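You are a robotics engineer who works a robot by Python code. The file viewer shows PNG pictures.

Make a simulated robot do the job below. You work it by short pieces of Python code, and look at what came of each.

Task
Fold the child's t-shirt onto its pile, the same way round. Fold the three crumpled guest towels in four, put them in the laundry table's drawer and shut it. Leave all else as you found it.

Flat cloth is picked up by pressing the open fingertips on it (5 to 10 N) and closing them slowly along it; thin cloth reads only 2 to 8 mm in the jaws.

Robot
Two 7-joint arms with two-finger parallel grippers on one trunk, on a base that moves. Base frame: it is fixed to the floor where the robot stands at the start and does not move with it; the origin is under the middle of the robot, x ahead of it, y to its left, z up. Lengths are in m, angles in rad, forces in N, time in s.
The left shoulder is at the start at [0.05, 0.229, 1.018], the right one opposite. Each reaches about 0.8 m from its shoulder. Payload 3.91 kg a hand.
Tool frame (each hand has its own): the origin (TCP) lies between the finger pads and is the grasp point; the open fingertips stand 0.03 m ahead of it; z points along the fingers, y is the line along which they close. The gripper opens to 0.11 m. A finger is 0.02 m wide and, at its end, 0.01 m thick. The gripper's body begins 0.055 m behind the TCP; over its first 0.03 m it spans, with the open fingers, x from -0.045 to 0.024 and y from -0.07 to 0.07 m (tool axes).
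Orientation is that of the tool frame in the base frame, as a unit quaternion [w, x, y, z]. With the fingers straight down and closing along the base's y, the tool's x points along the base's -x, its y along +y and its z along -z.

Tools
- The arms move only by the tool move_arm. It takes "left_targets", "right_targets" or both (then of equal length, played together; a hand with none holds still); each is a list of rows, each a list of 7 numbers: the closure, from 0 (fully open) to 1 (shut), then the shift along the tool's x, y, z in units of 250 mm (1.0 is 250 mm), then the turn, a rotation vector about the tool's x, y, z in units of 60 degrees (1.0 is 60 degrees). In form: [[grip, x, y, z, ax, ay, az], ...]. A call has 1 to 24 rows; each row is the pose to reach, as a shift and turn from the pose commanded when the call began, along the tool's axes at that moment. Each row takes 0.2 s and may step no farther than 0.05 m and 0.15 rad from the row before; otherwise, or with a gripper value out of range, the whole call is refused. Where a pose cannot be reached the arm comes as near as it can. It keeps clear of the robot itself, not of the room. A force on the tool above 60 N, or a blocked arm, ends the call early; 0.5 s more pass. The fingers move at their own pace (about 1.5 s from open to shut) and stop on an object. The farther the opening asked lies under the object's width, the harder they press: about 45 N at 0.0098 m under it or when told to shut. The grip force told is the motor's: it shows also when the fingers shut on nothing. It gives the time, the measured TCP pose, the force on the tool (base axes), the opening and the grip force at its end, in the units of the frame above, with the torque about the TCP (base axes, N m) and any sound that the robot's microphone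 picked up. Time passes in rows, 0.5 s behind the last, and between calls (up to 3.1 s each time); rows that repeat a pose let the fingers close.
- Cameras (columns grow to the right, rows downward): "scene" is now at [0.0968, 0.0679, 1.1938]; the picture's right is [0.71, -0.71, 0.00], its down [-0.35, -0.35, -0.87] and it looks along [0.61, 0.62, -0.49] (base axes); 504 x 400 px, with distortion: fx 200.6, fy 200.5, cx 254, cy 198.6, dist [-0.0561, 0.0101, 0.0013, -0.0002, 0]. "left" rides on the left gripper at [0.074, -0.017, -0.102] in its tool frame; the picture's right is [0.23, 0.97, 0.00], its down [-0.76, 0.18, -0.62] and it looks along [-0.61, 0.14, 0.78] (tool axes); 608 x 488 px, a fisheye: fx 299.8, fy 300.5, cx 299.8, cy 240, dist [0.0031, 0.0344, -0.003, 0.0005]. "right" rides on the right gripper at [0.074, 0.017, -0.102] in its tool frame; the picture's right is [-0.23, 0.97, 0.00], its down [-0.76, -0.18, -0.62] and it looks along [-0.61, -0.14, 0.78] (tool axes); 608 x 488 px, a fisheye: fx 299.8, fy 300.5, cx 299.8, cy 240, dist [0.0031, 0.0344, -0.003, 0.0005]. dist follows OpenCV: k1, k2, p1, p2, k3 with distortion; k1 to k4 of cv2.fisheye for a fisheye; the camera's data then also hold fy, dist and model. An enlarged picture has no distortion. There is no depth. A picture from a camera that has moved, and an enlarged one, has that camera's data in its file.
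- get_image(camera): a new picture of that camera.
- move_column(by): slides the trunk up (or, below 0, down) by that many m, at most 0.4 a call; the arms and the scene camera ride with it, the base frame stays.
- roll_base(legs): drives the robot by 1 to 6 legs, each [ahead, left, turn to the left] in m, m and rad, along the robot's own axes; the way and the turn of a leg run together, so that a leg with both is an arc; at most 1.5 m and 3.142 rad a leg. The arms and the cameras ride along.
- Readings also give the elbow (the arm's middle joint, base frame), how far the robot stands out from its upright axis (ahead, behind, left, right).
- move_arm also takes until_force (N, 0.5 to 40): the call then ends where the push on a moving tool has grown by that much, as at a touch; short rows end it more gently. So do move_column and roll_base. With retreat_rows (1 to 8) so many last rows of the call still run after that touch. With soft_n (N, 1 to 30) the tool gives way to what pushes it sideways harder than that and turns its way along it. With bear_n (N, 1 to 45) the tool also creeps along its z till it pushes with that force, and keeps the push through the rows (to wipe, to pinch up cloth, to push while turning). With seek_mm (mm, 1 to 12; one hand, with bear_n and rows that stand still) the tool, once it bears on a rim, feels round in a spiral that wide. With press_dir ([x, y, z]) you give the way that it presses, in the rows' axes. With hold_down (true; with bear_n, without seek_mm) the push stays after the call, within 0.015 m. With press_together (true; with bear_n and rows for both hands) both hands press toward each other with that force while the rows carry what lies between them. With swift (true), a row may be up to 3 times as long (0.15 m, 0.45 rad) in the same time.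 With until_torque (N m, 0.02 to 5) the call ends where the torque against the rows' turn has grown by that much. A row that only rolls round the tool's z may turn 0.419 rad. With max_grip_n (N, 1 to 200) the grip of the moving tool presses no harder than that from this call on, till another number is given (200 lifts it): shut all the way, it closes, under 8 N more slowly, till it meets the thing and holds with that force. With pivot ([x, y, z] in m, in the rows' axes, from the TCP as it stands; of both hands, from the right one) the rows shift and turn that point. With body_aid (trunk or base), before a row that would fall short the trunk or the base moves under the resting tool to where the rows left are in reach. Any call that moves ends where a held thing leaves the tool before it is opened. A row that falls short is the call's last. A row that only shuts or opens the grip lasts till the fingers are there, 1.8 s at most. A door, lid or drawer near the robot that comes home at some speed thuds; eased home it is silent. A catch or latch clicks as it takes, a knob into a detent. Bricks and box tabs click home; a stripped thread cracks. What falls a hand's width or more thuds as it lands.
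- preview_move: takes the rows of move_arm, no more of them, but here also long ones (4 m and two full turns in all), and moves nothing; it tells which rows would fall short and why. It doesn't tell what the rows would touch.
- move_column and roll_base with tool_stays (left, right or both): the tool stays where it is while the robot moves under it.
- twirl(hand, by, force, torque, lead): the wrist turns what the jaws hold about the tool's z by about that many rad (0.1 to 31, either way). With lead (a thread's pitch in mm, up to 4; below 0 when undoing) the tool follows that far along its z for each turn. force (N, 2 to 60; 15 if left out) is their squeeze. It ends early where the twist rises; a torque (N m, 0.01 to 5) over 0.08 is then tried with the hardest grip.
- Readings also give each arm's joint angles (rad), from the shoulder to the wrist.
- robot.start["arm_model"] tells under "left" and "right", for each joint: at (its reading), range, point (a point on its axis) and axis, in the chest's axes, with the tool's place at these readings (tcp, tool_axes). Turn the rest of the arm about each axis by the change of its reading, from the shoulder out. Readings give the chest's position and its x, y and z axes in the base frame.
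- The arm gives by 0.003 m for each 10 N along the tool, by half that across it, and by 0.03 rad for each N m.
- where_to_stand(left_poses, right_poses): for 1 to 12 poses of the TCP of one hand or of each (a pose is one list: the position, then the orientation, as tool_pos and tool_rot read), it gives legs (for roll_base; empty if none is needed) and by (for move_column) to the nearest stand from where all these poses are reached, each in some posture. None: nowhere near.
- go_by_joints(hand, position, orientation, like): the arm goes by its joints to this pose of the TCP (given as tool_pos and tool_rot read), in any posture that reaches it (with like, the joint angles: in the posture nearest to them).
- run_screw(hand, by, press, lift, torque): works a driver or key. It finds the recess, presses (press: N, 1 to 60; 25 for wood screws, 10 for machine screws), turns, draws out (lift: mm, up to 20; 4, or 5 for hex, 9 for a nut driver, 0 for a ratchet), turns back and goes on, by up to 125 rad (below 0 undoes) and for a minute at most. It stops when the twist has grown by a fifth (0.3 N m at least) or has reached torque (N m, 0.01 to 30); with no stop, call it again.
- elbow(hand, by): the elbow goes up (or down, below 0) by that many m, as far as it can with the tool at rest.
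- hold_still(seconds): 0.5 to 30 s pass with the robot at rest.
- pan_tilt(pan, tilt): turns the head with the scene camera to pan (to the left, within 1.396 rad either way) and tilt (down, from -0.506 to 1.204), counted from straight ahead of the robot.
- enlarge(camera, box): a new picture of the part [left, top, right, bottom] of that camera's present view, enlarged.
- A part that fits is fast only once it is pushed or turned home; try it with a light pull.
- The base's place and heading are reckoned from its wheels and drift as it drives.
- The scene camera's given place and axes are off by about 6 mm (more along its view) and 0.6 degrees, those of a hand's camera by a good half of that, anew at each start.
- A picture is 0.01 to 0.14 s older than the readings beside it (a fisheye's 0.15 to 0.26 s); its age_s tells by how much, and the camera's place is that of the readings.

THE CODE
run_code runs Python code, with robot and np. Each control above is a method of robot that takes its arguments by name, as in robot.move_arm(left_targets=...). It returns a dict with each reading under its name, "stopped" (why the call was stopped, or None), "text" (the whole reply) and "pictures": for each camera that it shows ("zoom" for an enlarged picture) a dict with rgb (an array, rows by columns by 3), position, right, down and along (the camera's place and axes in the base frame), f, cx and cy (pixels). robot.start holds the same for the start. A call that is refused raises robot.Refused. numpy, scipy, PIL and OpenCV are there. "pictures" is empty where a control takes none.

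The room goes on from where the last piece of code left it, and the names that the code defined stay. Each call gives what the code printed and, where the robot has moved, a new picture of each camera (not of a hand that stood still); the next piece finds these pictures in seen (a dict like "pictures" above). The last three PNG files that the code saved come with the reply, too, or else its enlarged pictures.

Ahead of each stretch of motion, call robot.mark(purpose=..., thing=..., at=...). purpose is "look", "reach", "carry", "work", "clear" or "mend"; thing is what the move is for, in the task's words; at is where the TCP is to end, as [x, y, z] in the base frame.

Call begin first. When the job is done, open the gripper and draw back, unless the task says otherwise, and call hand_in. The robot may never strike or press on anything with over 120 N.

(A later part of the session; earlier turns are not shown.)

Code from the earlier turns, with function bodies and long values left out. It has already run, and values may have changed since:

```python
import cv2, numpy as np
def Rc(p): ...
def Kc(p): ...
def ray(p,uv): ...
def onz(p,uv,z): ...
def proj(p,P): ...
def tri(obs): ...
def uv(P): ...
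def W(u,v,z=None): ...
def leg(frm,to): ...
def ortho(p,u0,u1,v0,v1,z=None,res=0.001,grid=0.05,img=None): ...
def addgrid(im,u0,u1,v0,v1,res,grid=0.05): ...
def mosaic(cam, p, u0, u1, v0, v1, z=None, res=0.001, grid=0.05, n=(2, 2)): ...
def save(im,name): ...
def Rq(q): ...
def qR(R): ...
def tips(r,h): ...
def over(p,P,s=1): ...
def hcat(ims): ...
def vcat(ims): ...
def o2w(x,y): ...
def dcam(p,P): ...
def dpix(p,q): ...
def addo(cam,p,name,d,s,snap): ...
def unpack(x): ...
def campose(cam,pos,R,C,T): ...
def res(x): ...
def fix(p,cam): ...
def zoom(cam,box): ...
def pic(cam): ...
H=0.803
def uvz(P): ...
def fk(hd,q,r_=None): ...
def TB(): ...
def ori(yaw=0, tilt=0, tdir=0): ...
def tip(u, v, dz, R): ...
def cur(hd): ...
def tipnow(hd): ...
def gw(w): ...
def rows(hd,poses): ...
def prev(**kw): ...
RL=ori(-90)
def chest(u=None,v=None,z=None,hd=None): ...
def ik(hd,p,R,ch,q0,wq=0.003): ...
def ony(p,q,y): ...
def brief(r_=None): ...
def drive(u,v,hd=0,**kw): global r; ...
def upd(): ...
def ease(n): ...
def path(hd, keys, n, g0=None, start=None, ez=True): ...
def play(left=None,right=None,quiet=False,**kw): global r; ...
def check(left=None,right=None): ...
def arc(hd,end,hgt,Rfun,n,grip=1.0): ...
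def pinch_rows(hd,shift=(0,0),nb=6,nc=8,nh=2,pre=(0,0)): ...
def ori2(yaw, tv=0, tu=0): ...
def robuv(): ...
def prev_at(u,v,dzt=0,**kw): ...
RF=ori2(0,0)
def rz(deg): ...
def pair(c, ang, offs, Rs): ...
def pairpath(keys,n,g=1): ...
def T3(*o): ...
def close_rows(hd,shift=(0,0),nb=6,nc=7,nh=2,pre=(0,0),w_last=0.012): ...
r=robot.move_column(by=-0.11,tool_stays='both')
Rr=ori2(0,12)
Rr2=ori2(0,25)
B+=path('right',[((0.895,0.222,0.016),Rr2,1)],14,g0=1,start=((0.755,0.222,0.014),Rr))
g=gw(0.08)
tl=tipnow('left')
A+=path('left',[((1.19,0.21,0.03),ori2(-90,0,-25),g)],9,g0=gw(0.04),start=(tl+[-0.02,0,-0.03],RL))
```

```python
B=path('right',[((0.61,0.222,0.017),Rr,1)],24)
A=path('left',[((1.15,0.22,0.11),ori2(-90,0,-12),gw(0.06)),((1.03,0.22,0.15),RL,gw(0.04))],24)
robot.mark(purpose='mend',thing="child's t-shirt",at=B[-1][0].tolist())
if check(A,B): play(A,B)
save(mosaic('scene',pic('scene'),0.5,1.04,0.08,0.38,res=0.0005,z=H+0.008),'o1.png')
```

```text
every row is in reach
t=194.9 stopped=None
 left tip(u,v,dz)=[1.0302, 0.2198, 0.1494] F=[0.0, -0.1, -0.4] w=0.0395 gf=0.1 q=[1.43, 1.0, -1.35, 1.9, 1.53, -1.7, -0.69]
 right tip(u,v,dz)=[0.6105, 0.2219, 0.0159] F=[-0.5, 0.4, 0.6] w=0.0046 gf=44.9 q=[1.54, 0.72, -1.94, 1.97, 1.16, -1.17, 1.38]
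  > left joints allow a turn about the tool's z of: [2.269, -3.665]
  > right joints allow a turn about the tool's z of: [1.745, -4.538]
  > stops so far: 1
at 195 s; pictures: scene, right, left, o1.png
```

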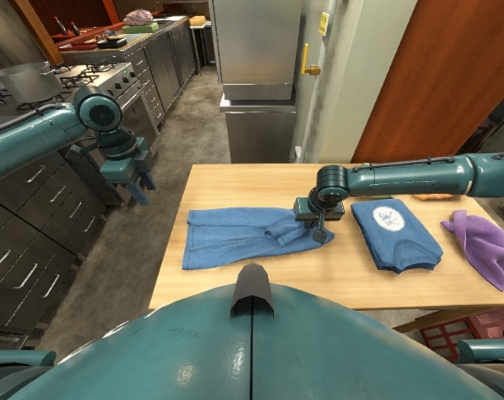

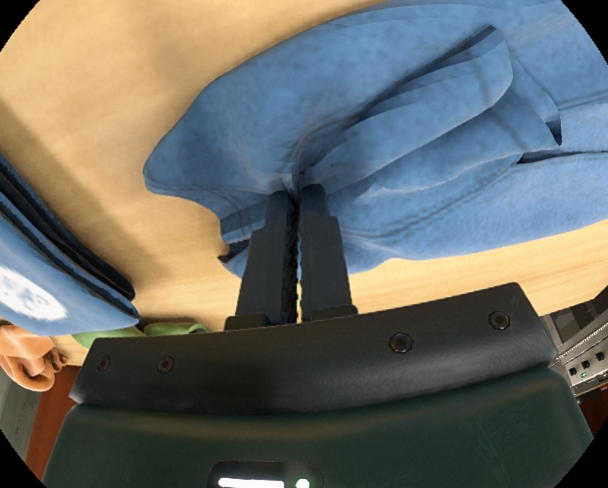

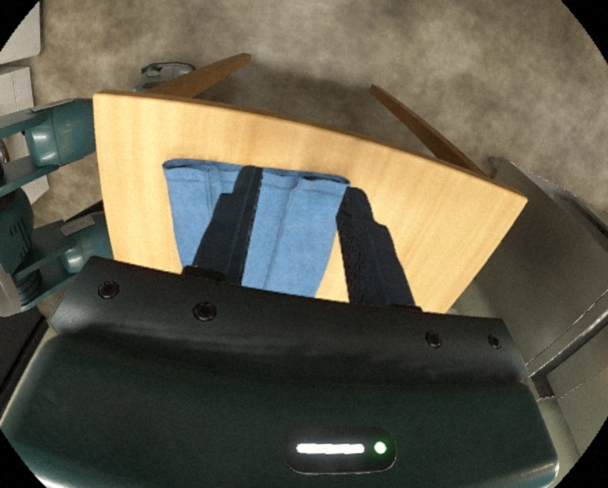

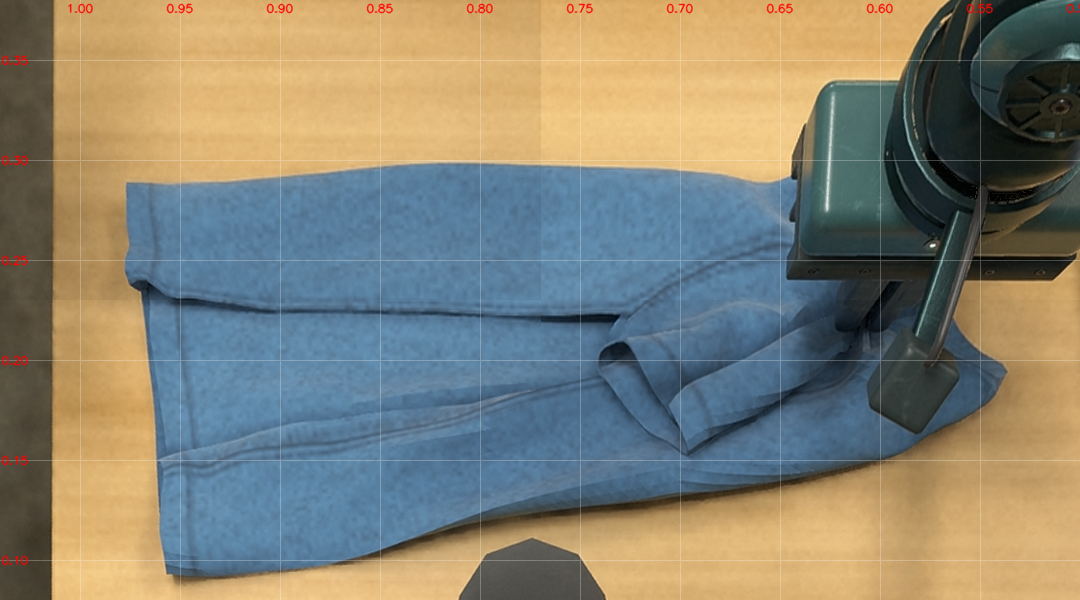

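```python
g=gw(0.05)
B=path('right',[((0.592,0.222,0.011),Rr,g)],6)
B+=path('right',[((0.588,0.21,0.05),Rr,g),((0.52,0.16,0.11),ori2(0,15),gw(0.034))],9,g0=g,start=((0.592,0.222,0.011),Rr))
robot.mark(purpose='clear',thing="child's t-shirt",at=B[-1][0].tolist())
if check(right=B): play(right=B)
save(mosaic('scene',pic('scene'),0.48,1.02,0.06,0.36,res=0.0005,z=H+0.008),'o1.png')
save(mosaic('right',pic('right'),0.48,0.8,0.08,0.34,res=0.0004,z=H+0.008,grid=0.02),'o2.png')
```

```text
every row is in reach
t=198.3 stopped=None
 left tip(u,v,dz)=[1.0302, 0.2197, 0.1494] F=[0.2, -0.1, -0.2] w=0.0395 gf=0.1 q=[1.43, 1.0, -1.34, 1.89, 1.54, -1.7, -0.69]
 right tip(u,v,dz)=[0.5186, 0.1602, 0.1102] F=[0.0, -0.1, 0.6] w=0.0339 gf=0.1 q=[1.79, 1.2, -1.93, 2.34, 1.28, -1.29, 1.19]
  > right joints allow a turn about the tool's z of: [1.745, -4.189]
  > stops so far: 1
at 198 s; pictures: scene, right, o1.png, o2.png
```

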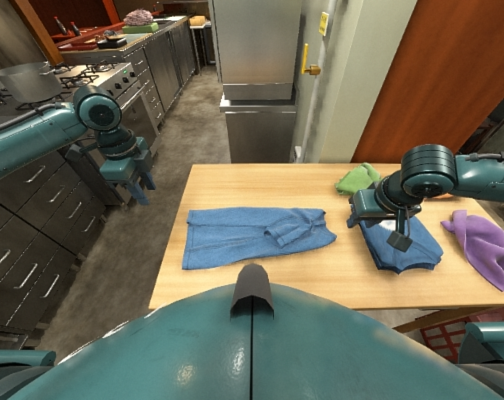

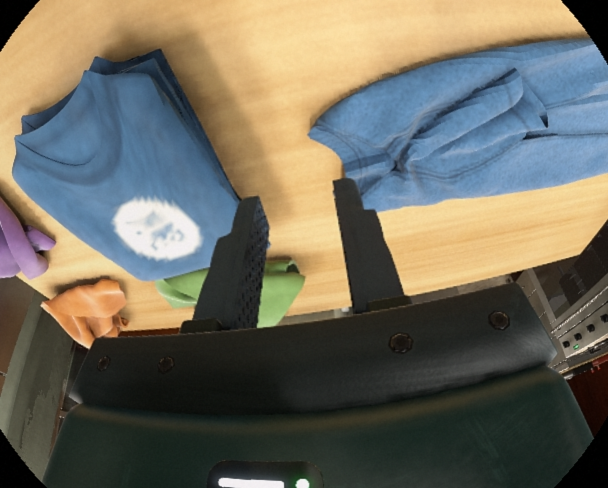

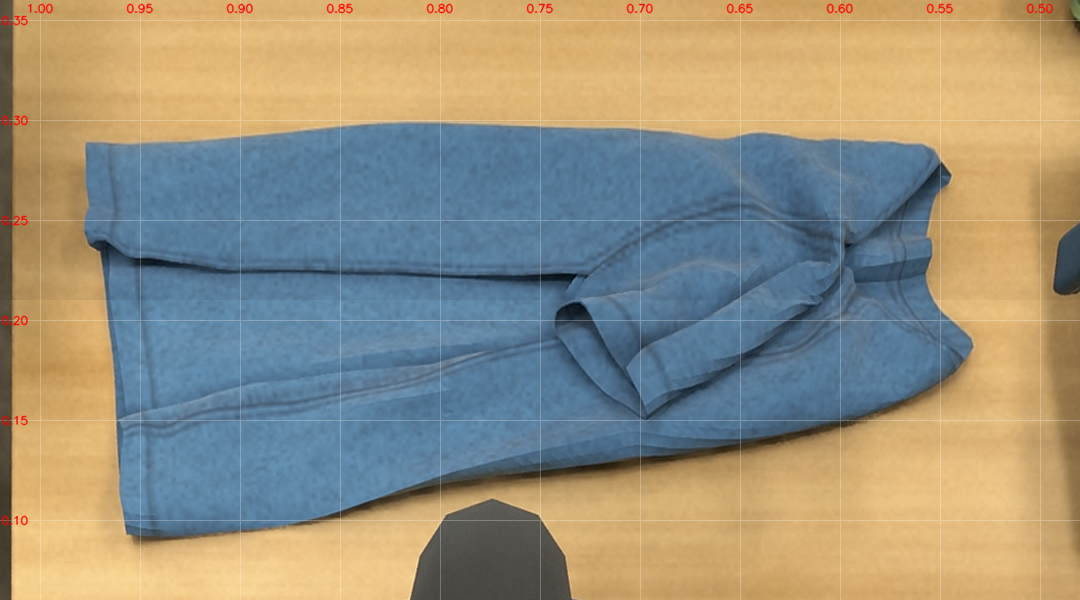

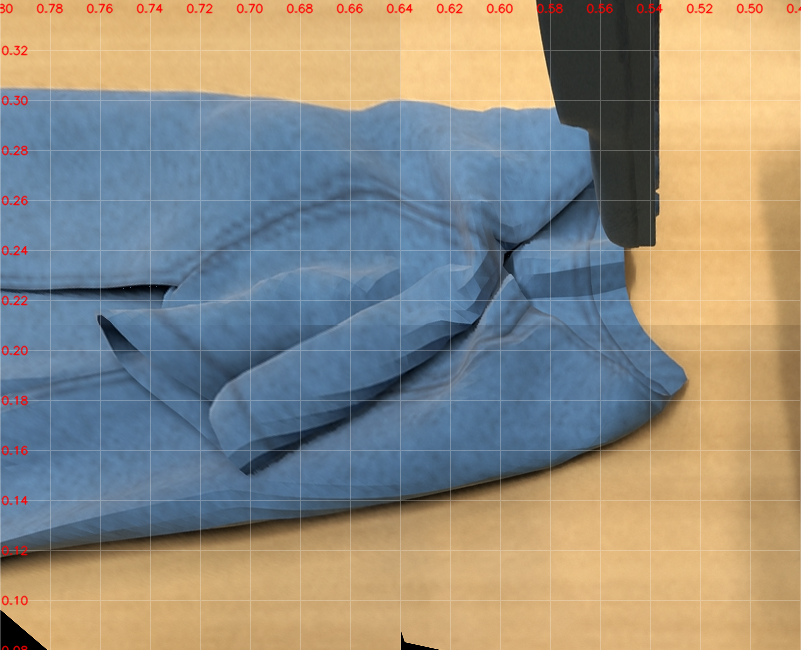

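```python
RF2=ori2(-180+5,0);RN2=ori2(5,25)
robot.mark(purpose='reach',thing="child's t-shirt",at=tip(0.578,0.274,0.02,RF2).tolist())
drive(0.66,-0.217)
g=gw(0.034)
A=path('left',[((0.76,0.27,0.11),ori2(-135,0),g),((0.62,0.278,0.06),RF2,g),((0.578,0.275,0.022),RF2,g)],17)
B=path('right',[((0.53,0.165,0.075),ori2(3,22),g),((0.568,0.175,0.026),RN2,g)],12);B+=[B[-1]]*5
if check(A,B): play(A,B)
save(hcat([mosaic('left',pic('left'),0.51,0.65,0.20,0.34,res=0.00025,grid=0.01,n=(1,1),z=H+0.005),mosaic('right',pic('right'),0.51,0.65,0.12,0.26,res=0.00025,grid=0.01,n=(1,1),z=H+0.005)]),'o1.png')
```

```text
robot [[ 0.6616 -0.2177]] 0.001633916184610451 None
every row is in reach
t=204.0 stopped=None
 left tip(u,v,dz)=[0.5782, 0.2753, 0.0219] F=[-0.2, -0.5, -0.3] w=0.0336 gf=0.1 q=[1.32, -0.09, -1.57, 1.03, 1.35, -1.47, -1.92]
 right tip(u,v,dz)=[0.5679, 0.1747, 0.0258] F=[-0.5, -0.6, 0.3] w=0.0339 gf=0.0 q=[1.5, 0.54, -1.98, 2.2, 0.8, -1.35, 1.75]
  > left joints allow a turn about the tool's z of: [1.047, -5.061]
  > right joints allow a turn about the tool's z of: [2.618, -5.236]
  > stops so far: 1
at 204 s; pictures: scene, right, left, o1.png
```

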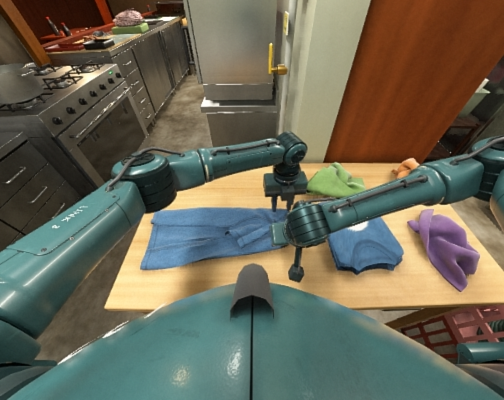

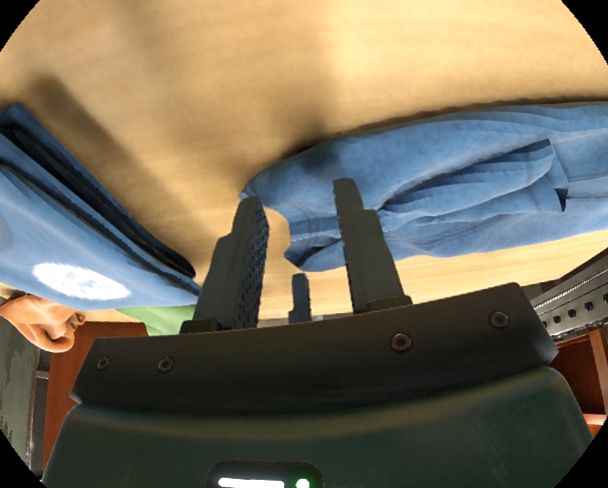

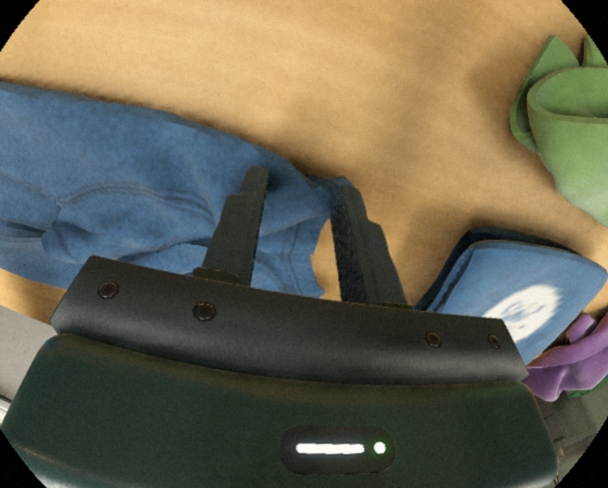

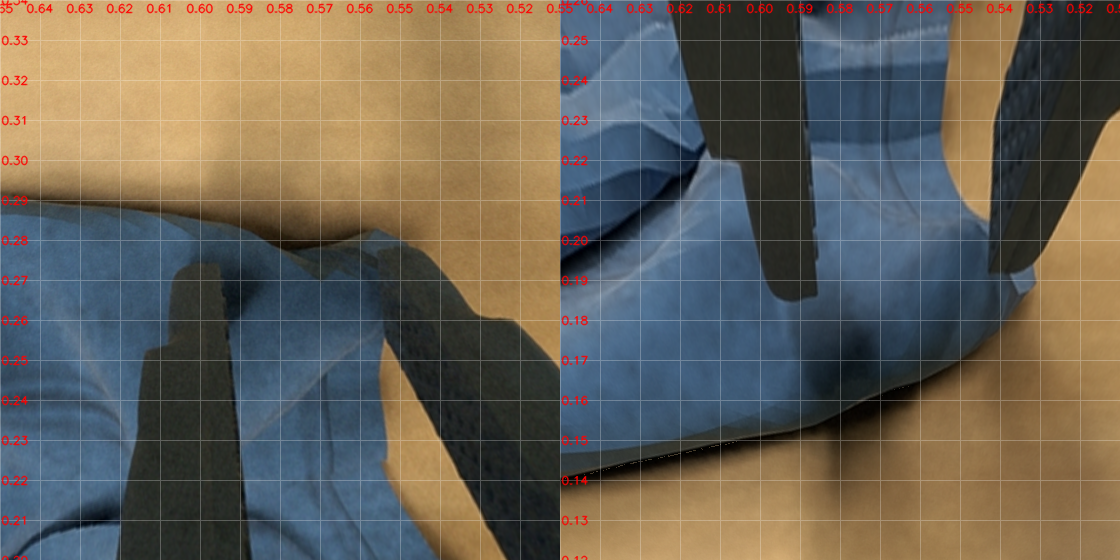

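```python
robot.mark(purpose='work',thing="child's t-shirt",at=tip(0.585,0.272,0.0,RF2).tolist())
play(left=close_rows('left',(0.010,0),nb=13,pre=(-0.001,-0.004)),right=close_rows('right',(0.010,0),nb=13,pre=(0.0,0.005)),bear_n=8,max_grip_n=43)
a=zoom('left',[215,110,385,280]);b=zoom('right',[215,110,385,280])
save(hcat([a['rgb'],b['rgb']]),'o2.png')
```

```text
t=208.8 stopped=None
 left tip(u,v,dz)=[0.5852, 0.2706, 0.0025] F=[-0.4, -1.7, 7.5] w=0.0046 gf=8.1 q=[1.29, -0.06, -1.58, 1.05, 1.32, -1.44, -1.91]
 right tip(u,v,dz)=[0.5783, 0.1901, 0.0073] F=[-1.0, -1.6, 8.4] w=0.0046 gf=10.5 q=[1.45, 0.5, -1.98, 2.1, 0.78, -1.31, 1.73]
  > left joints allow a turn about the tool's z of: [1.047, -5.061]
  > right joints allow a turn about the tool's z of: [2.618, -5.236]
  > stops so far: 1
at 209 s; pictures: scene, right, left, o2.png
```

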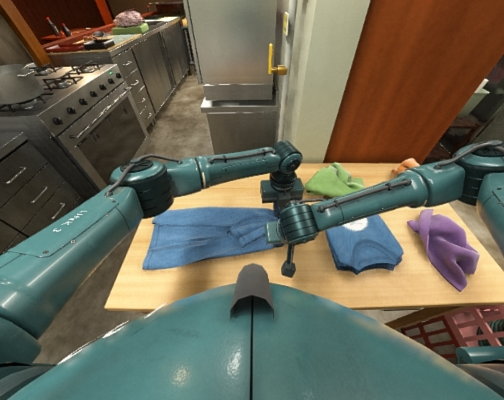

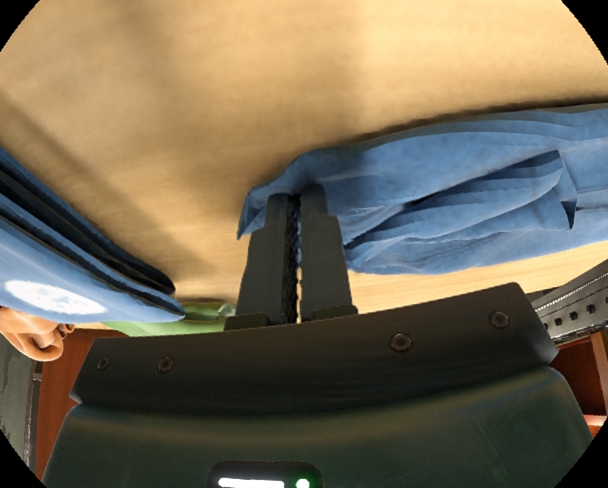

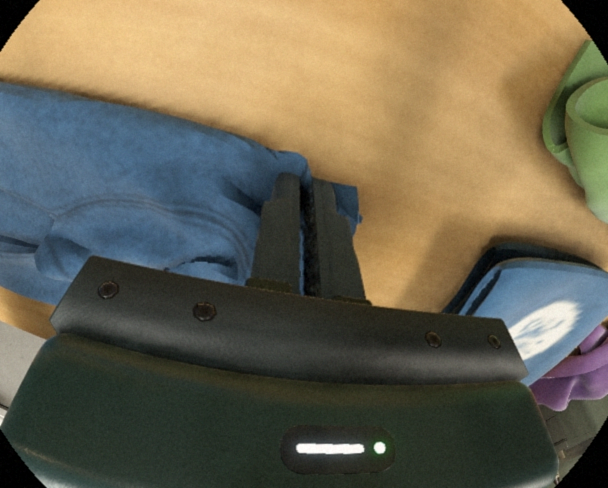

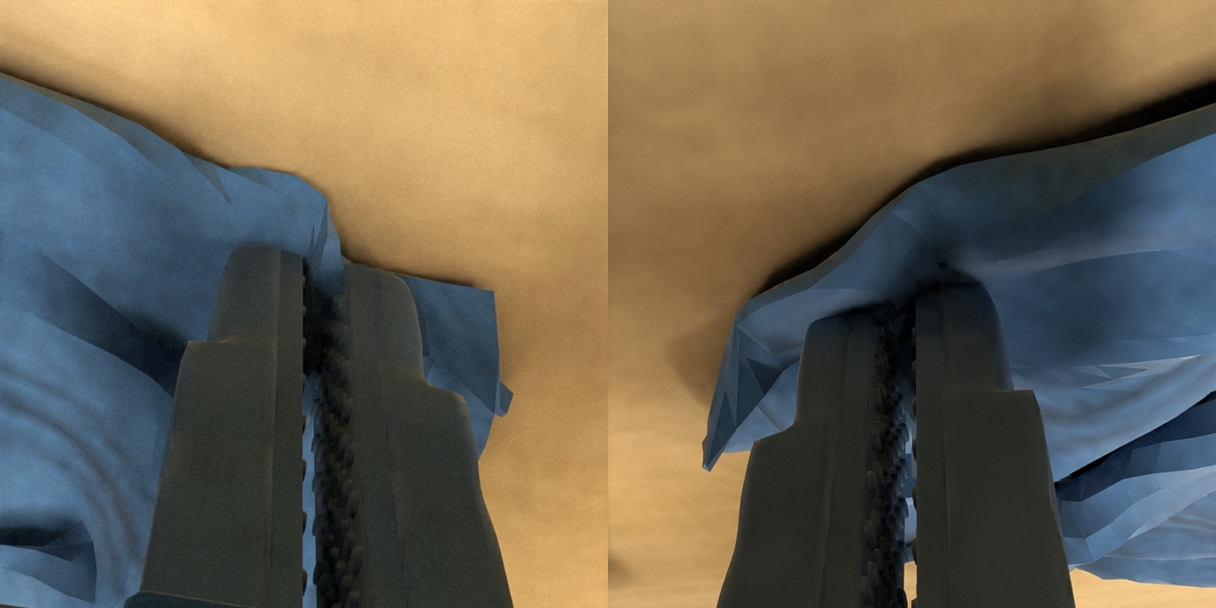

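```python
MG=[40]
def mg():
    MG[0]=44 if MG[0]==40 else 40
    return MG[0]
MG[0]=44
A=[(*cur('left'),1.0)]*2+path('left',[((0.60,0.275,0.05),RF2,1),((0.675,0.268,0.13),ori2(-175,0,-5),1)],9)
B=[(*cur('right'),1.0)]*2+path('right',[((0.592,0.185,0.055),RN2,1),((0.667,0.170,0.133),ori2(5,25,-5),1)],9)
if check(A,B):
    play(A,B,max_grip_n=mg())
    if r['stopped'] is None and min(r['left_gripper_width'],r['right_gripper_width'])>0.0015:
        drive(0.775,-0.219);brief()
save(hcat([zoom('left',[0,20,420,300])['rgb'],zoom('right',[170,0,590,280])['rgb']]),'o2.png')
```

```text
every row is in reach
t=214.7 stopped=None
 left tip(u,v,dz)=[0.6773, 0.2687, 0.1252] F=[-0.4, -0.2, -0.4] w=0.0028 gf=42.5 q=[1.44, 0.31, -1.42, 1.49, 1.47, -1.59, -1.89]
 right tip(u,v,dz)=[0.667, 0.1704, 0.1293] F=[-0.4, -0.2, 0.0] w=0.0028 gf=44.8 q=[1.65, 0.18, -1.72, 2.04, 1.19, -1.62, 1.76]
  > left joints allow a turn about the tool's z of: [1.047, -5.061]
  > right joints allow a turn about the tool's z of: [1.396, -4.887]
  > stops so far: 1
robot [[ 0.7747 -0.2178]] -0.007366083815389557 None
t=216.4 stopped=None
 left tip(u,v,dz)=[0.789, 0.268, 0.1252] F=[-0.2, -0.3, -0.4] w=0.0028 gf=42.5 q=[1.44, 0.31, -1.42, 1.49, 1.47, -1.59, -1.89]
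 right tip(u,v,dz)=[0.7796, 0.1699, 0.1292] F=[-0.5, -0.3, 0.0] w=0.0028 gf=45.0 q=[1.65, 0.18, -1.72, 2.04, 1.18, -1.62, 1.76]
  > stops so far: 1
at 216 s; pictures: scene, right, left, o2.png
```

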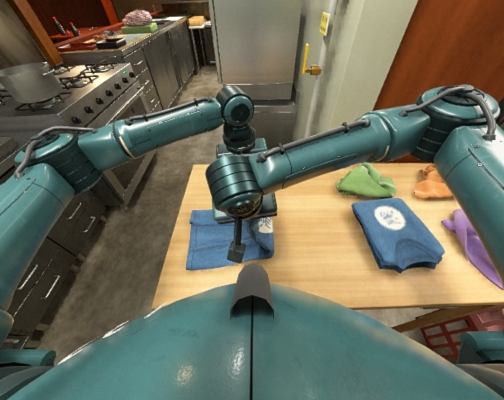

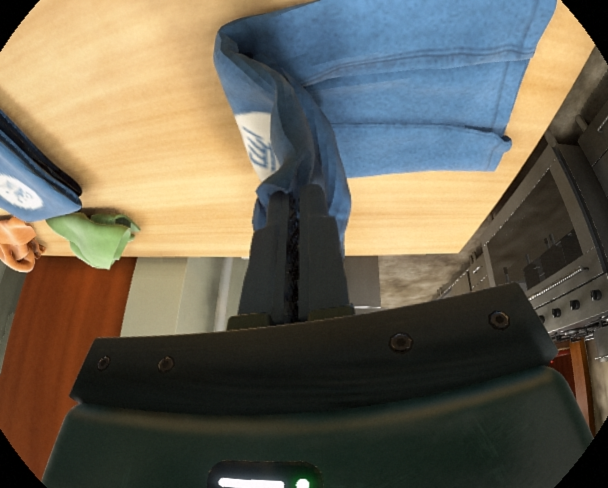

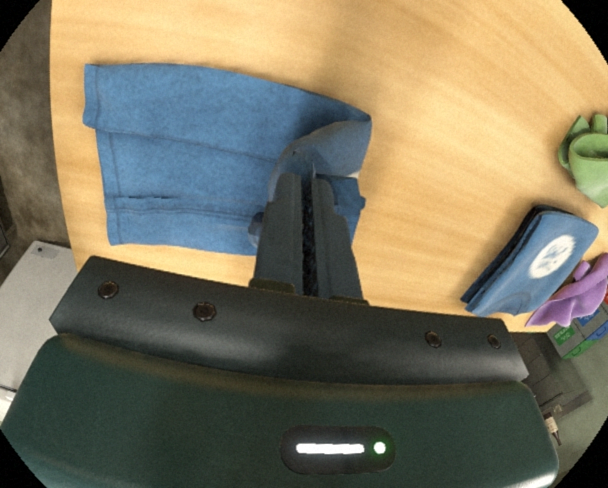

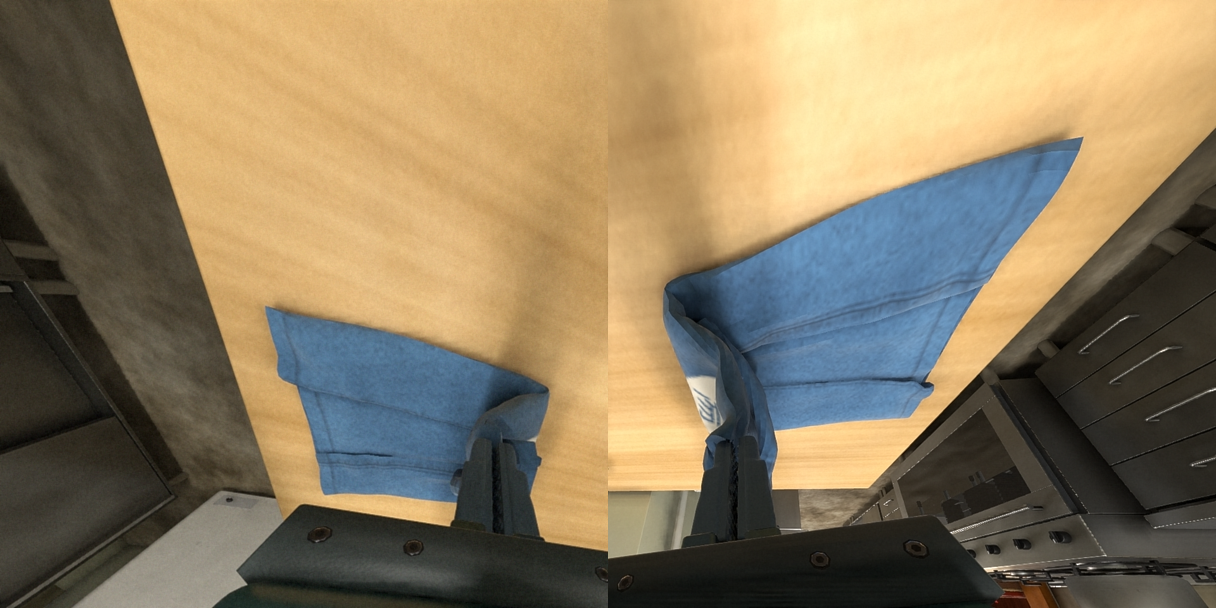

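```python
P=upd();hc=uvz(onz(P['left'],[[85,65],[108,245]],H+0.005));print(hc)
hm=hc.mean(0);uL=hm[0]-0.030;vL=hm[1]
Rl=ori2(-175,0,-18);Rr=ori2(5,18,-10)
A=path('left',[((0.865,vL+0.062,0.10),ori2(-175,0,-11),1),((0.915,vL+0.056,0.056),ori2(-175,0,-15),1),((uL+0.005,vL+0.054,0.025),Rl,1)],13)
B=path('right',[((0.855,vL-0.037,0.103),ori2(5,21,-7),1),((0.905,vL-0.043,0.059),ori2(5,19,-9),1),((uL-0.005,vL-0.045,0.028),Rr,1)],13)
robot.mark(purpose='work',thing="child's t-shirt",at=A[-1][0].tolist())
if check(A,B): play(A,B)
save(hcat([zoom('left',[140,40,560,320])['rgb'],zoom('right',[40,40,460,320])['rgb']]),'o2.png')
```

```text
[[0.972  0.2813 0.808 ]
 [0.9556 0.0824 0.808 ]]
every row is in reach
t=219.5 stopped=None
 left tip(u,v,dz)=[0.9395, 0.2358, 0.0246] F=[-0.2, -0.2, 0.5] w=0.0028 gf=42.9 q=[1.12, 0.87, -1.36, 1.76, 1.47, -1.26, -2.22]
 right tip(u,v,dz)=[0.9293, 0.1374, 0.0283] F=[-0.5, 0.0, 0.6] w=0.0028 gf=44.7 q=[1.42, -0.38, -1.84, 1.37, 1.2, -1.57, 1.69]
  > left joints allow a turn about the tool's z of: [0.698, -5.236]
  > right joints allow a turn about the tool's z of: [1.396, -4.712]
  > stops so far: 1
at 220 s; pictures: scene, right, left, o2.png
```

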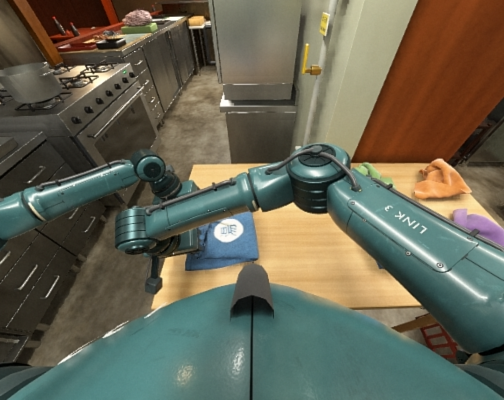

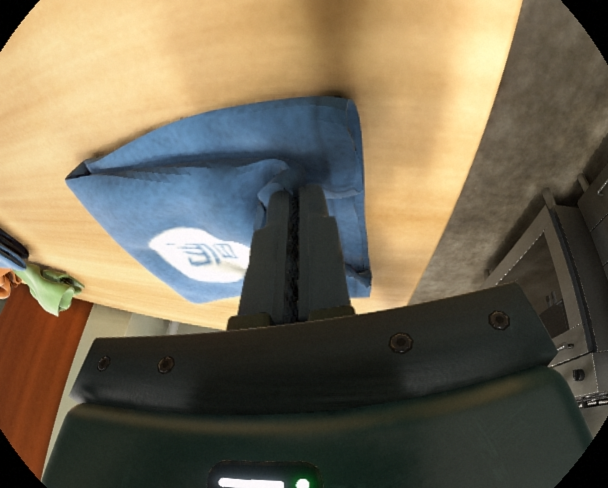

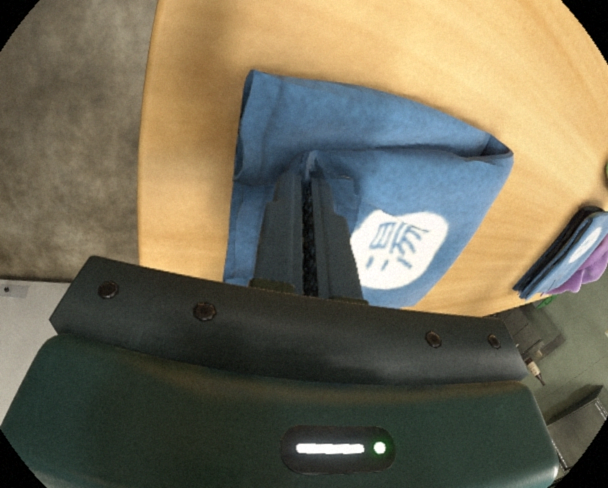

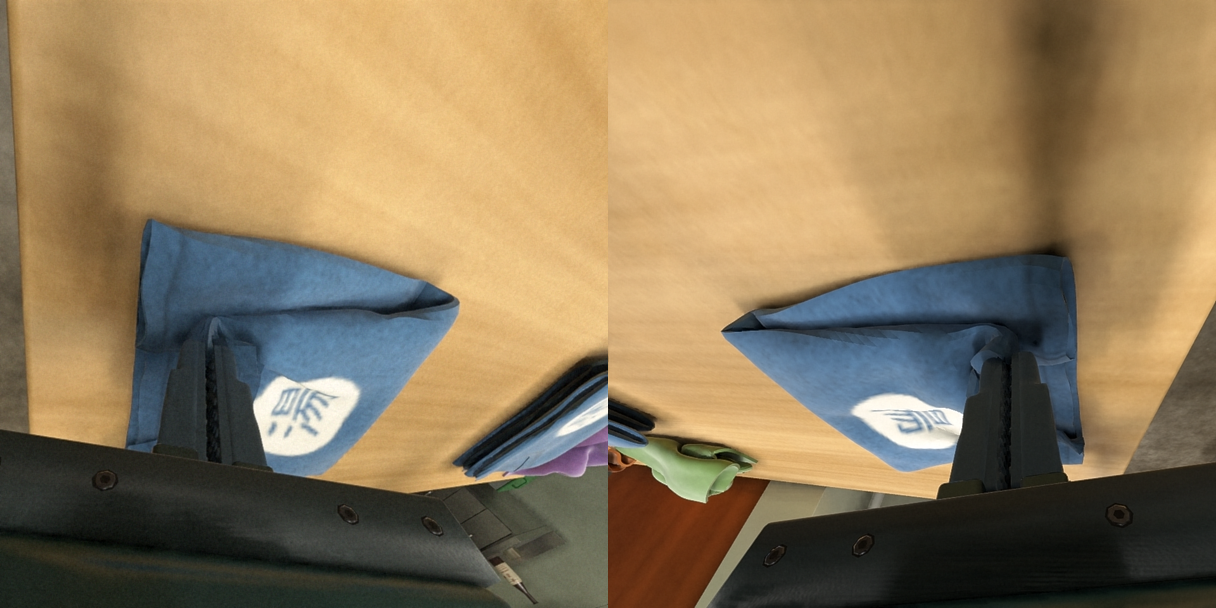

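```python
tl=tipnow('left');tr=tipnow('right');g=gw(0.036)
k1=(tl+[0.014,0,0],ori2(-175,0,-12));k2=(tr+[0.014,0,0],ori2(5,18,-6))
A=path('left',[(*k1,gw(0.032))],5)+path('left',[((tl[0]+0.042,tl[1],0.022),ori2(-175,0,4),g),((tl[0]+0.075,tl[1]-0.003,0.019),ori2(-175,0,10),g),((tl[0]+0.07,tl[1]+0.03,0.07),ori2(-175,0,8),g)],15,g0=gw(0.032),start=k1)
B=path('right',[(*k2,gw(0.032))],5)+path('right',[((tr[0]+0.042,tr[1],0.025),ori2(5,18,5),g),((tr[0]+0.075,tr[1]-0.003,0.022),ori2(5,18,14),g),((tr[0]+0.06,tr[1]-0.005,0.075),ori2(5,15,14),g)],15,g0=gw(0.032),start=k2)
if check(A,B): play(A,B)
save(mosaic('left',pic('left'),0.73,1.02,0.05,0.33,res=0.0003,grid=0.02,n=(2,2),z=H+0.010),'o1.png')
save(hcat([zoom('left',[300,60,600,330])['rgb'],zoom('right',[20,40,320,320])['rgb']]),'o2.png')
```

```text
every row is in reach
t=224.0 stopped=None
 left tip(u,v,dz)=[1.0094, 0.2653, 0.0702] F=[0.1, -0.3, -0.3] w=0.0347 gf=0.0 q=[1.35, 0.77, -1.47, 1.68, 1.32, -1.64, -2.14]
 right tip(u,v,dz)=[0.9889, 0.1326, 0.0746] F=[-0.1, -1.1, 0.1] w=0.0353 gf=0.2 q=[1.43, -0.26, -1.69, 1.53, 1.12, -1.32, 1.81]
  > left joints allow a turn about the tool's z of: [0.873, -5.236]
  > right joints allow a turn about the tool's z of: [1.571, -4.887]
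  > stops so far: 1
at 224 s; pictures: scene, right, left, o1.png, o2.png
```

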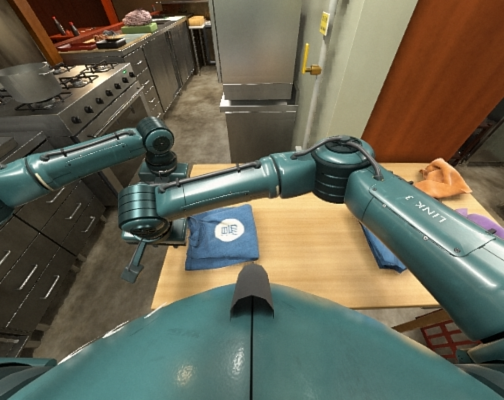

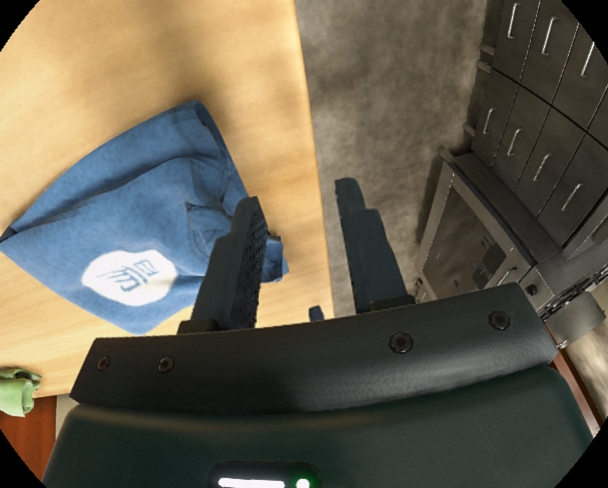

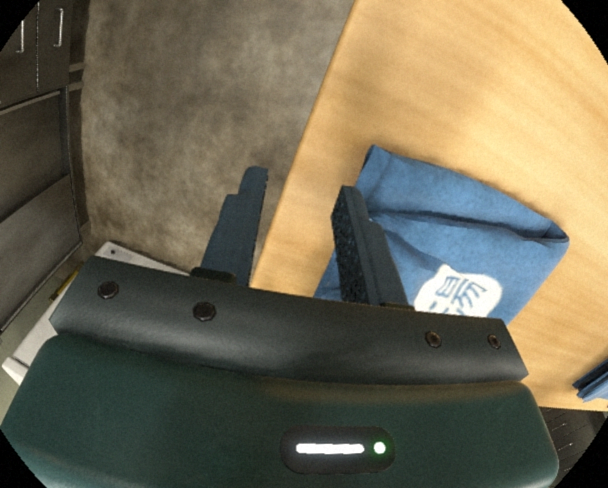

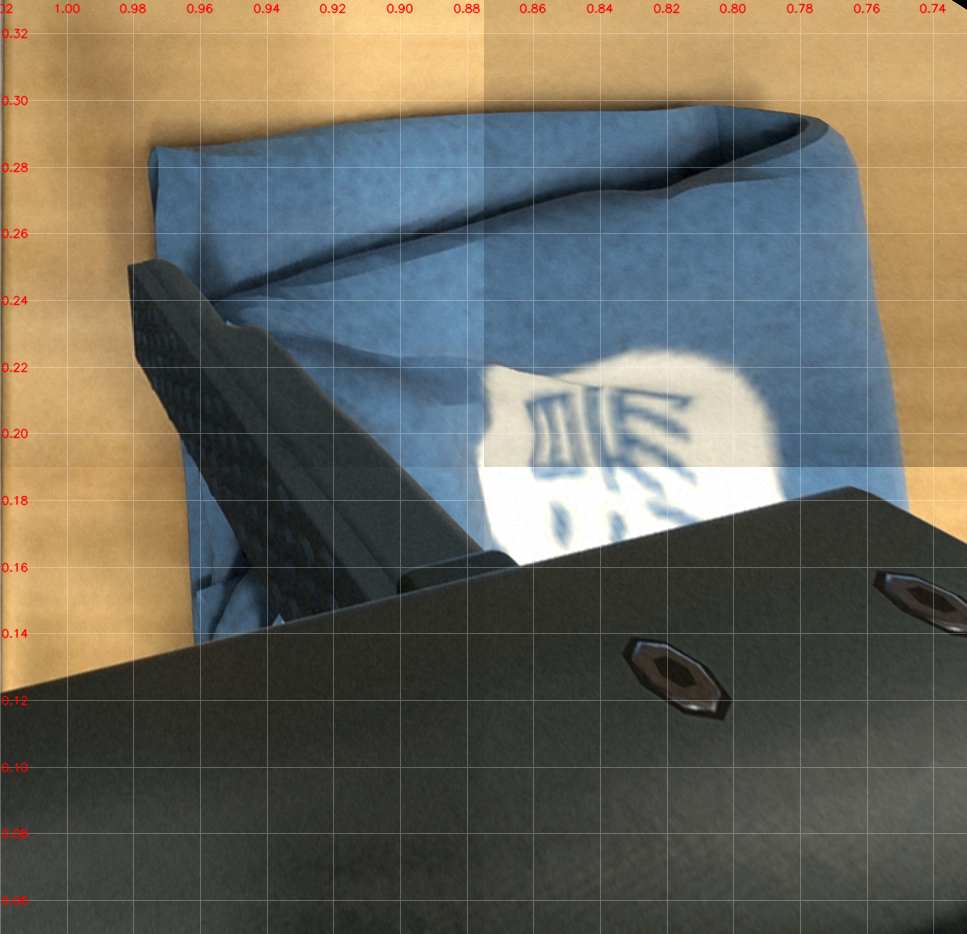

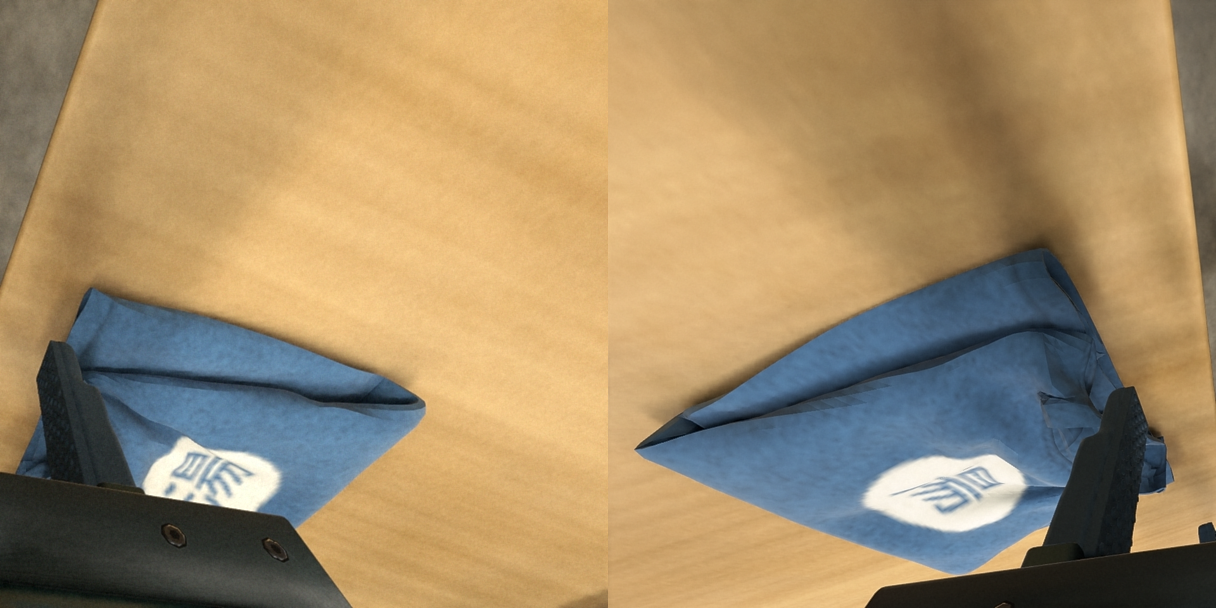

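```python
save(cv2.resize(zoom('scene',[178,198,268,278])['rgb'],None,fx=2,fy=2,interpolation=cv2.INTER_CUBIC),'o1.png')
save(mosaic('right',pic('right'),0.73,1.02,0.05,0.33,res=0.0003,grid=0.02,n=(2,2),z=H+0.010),'o2.png')
```

```text
at 224 s; pictures: o1.png, o2.png
```

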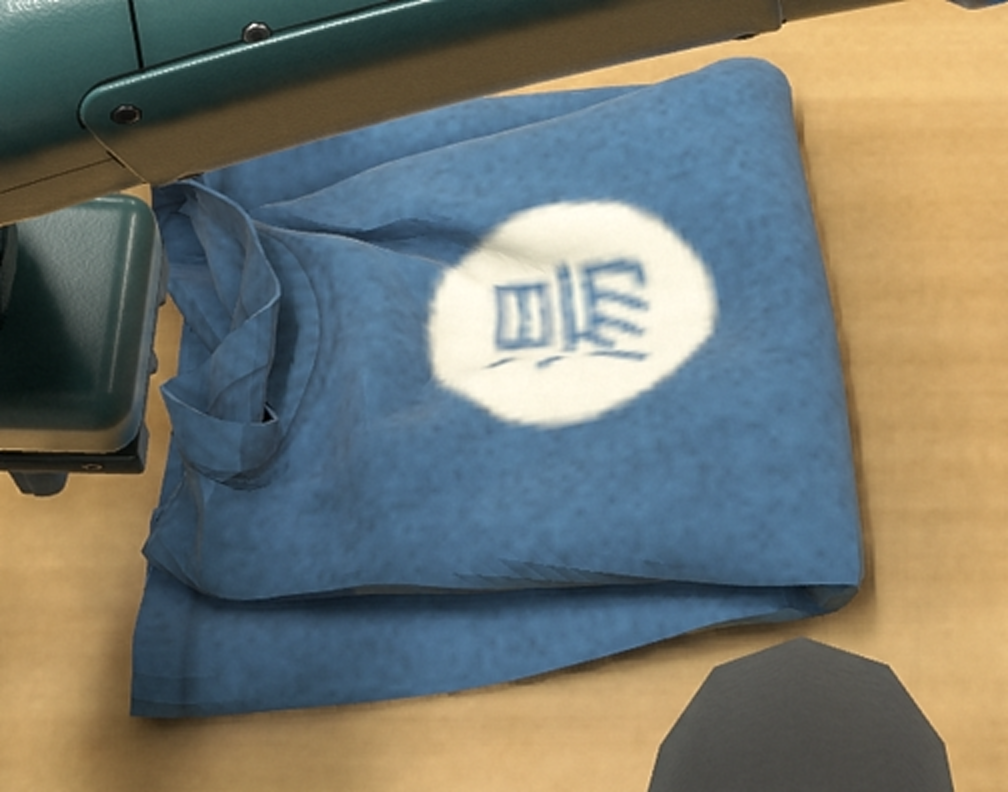

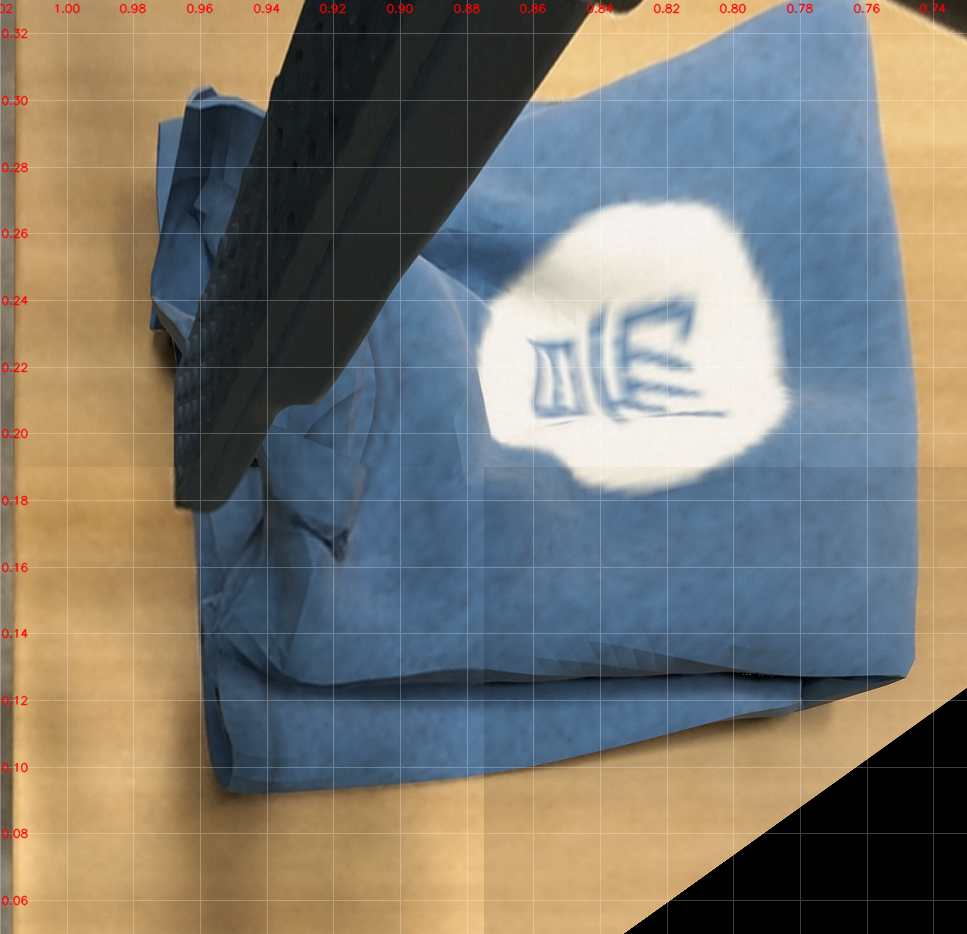

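```python
g=gw(0.066);RF3=ori2(-175,-4);RN3=ori2(5,13)
A=path('left',[((0.95,0.245,0.06),RF3,g),((0.9225,0.239,0.022),RF3,g)],10)
B=path('right',[((0.94,0.133,0.06),RN3,g),((0.9135,0.136,0.024),RN3,g)],10)
robot.mark(purpose='reach',thing="child's t-shirt",at=A[-1][0].tolist())
if check(A,B):
    play(A,B,quiet=True)
    robot.mark(purpose='work',thing="child's t-shirt",at=tip(0.915,0.238,0.004,RF3).tolist())
    play(left=close_rows('left',(-0.012,-0.001),nb=10,nc=11,w_last=0.016),right=close_rows('right',(-0.012,0.001),nb=10,nc=11,w_last=0.016),bear_n=10)
a=zoom('left',[200,60,420,280]);b=zoom('right',[200,60,420,280])
save(hcat([a['rgb'],b['rgb']]),'o2.png')
```

```text
every row is in reach
t=232.1 stopped=None
 left tip(u,v,dz)=[0.9113, 0.2371, 0.0099] F=[-1.7, 1.6, 10.3] w=0.0077 gf=37.4 q=[1.22, 0.6, -1.48, 1.63, 1.34, -1.51, -2.03]
 right tip(u,v,dz)=[0.9029, 0.1412, 0.0084] F=[-1.1, 0.7, 10.6] w=0.0101 gf=36.5 q=[1.37, -0.16, -1.81, 1.56, 1.14, -1.41, 1.71]
  > left joints allow a turn about the tool's z of: [0.873, -5.236]
  > right joints allow a turn about the tool's z of: [1.92, -4.712]
  > stops so far: 1
at 232 s; pictures: scene, right, left, o2.png
```

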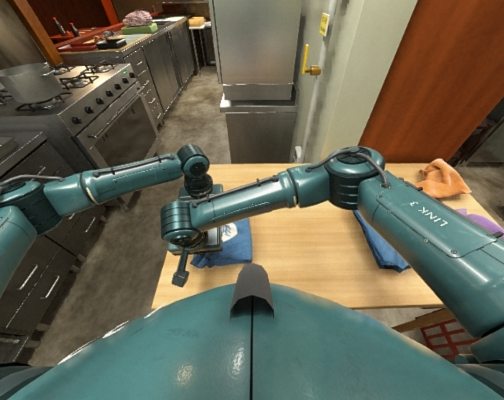

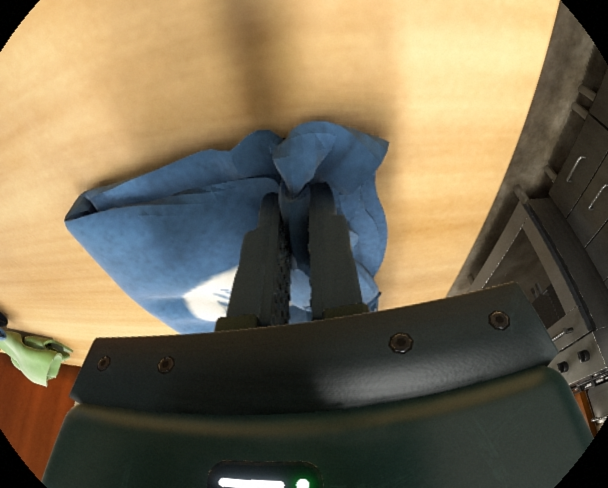

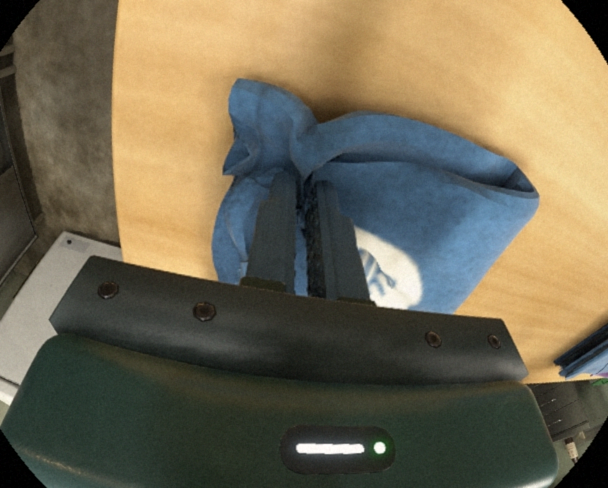

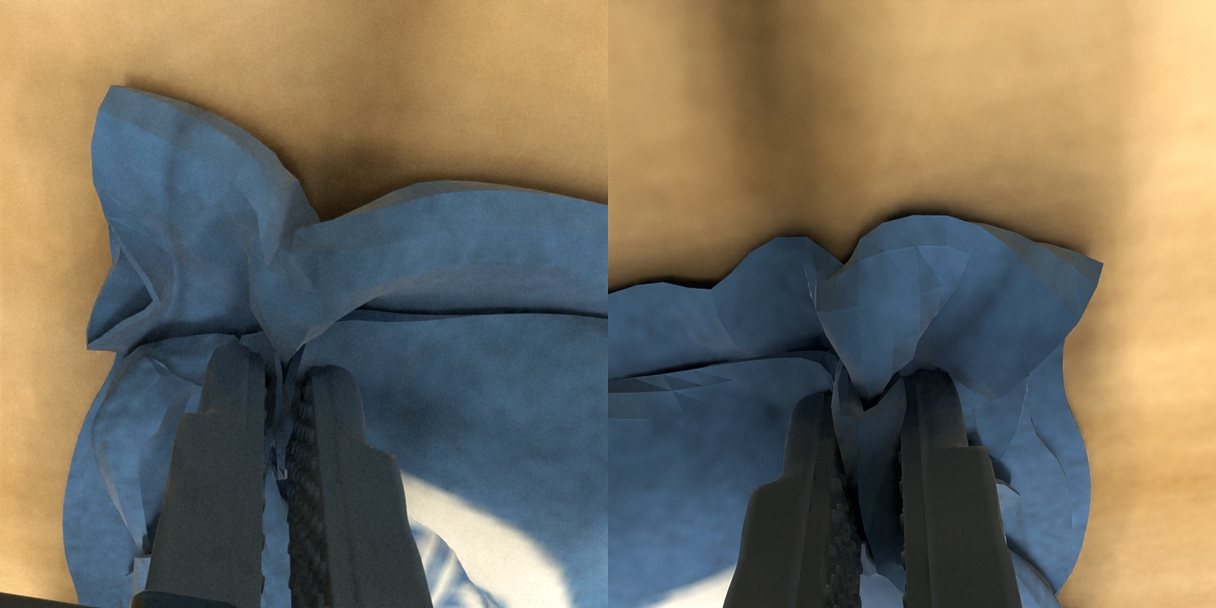

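```python
tl=tipnow('left');tr=tipnow('right')
A=[(*cur('left'),1.0)]+path('left',[(tl+[-0.008,0,0.035],RF3,1),(tl+[-0.035,0,0.08],RF3,1)],8)
B=[(*cur('right'),1.0)]+path('right',[(tr+[-0.008,0,0.035],RN3,1),(tr+[-0.035,0,0.082],RN3,1)],8)
robot.mark(purpose='carry',thing="child's t-shirt",at=tip(0.41,0.16,0.06,RF).tolist())
if check(A,B): play(A,B,max_grip_n=mg())
a=zoom('left',[120,20,480,320]);b=zoom('right',[120,20,480,320])
save(hcat([a['rgb'],b['rgb']]),'o2.png')
```

```text
every row is in reach
t=234.5 stopped=None
 left tip(u,v,dz)=[0.8754, 0.2371, 0.0847] F=[0.0, -0.3, 0.2] w=0.0070 gf=34.9 q=[1.33, 0.52, -1.41, 1.67, 1.43, -1.66, -1.92]
 right tip(u,v,dz)=[0.867, 0.1416, 0.0861] F=[0.0, -0.2, -0.2] w=0.0098 gf=35.0 q=[1.51, -0.03, -1.68, 1.76, 1.27, -1.53, 1.72]
  > left joints allow a turn about the tool's z of: [1.047, -4.887]
  > right joints allow a turn about the tool's z of: [1.571, -4.712]
  > stops so far: 1
at 235 s; pictures: scene, right, left, o2.png
```

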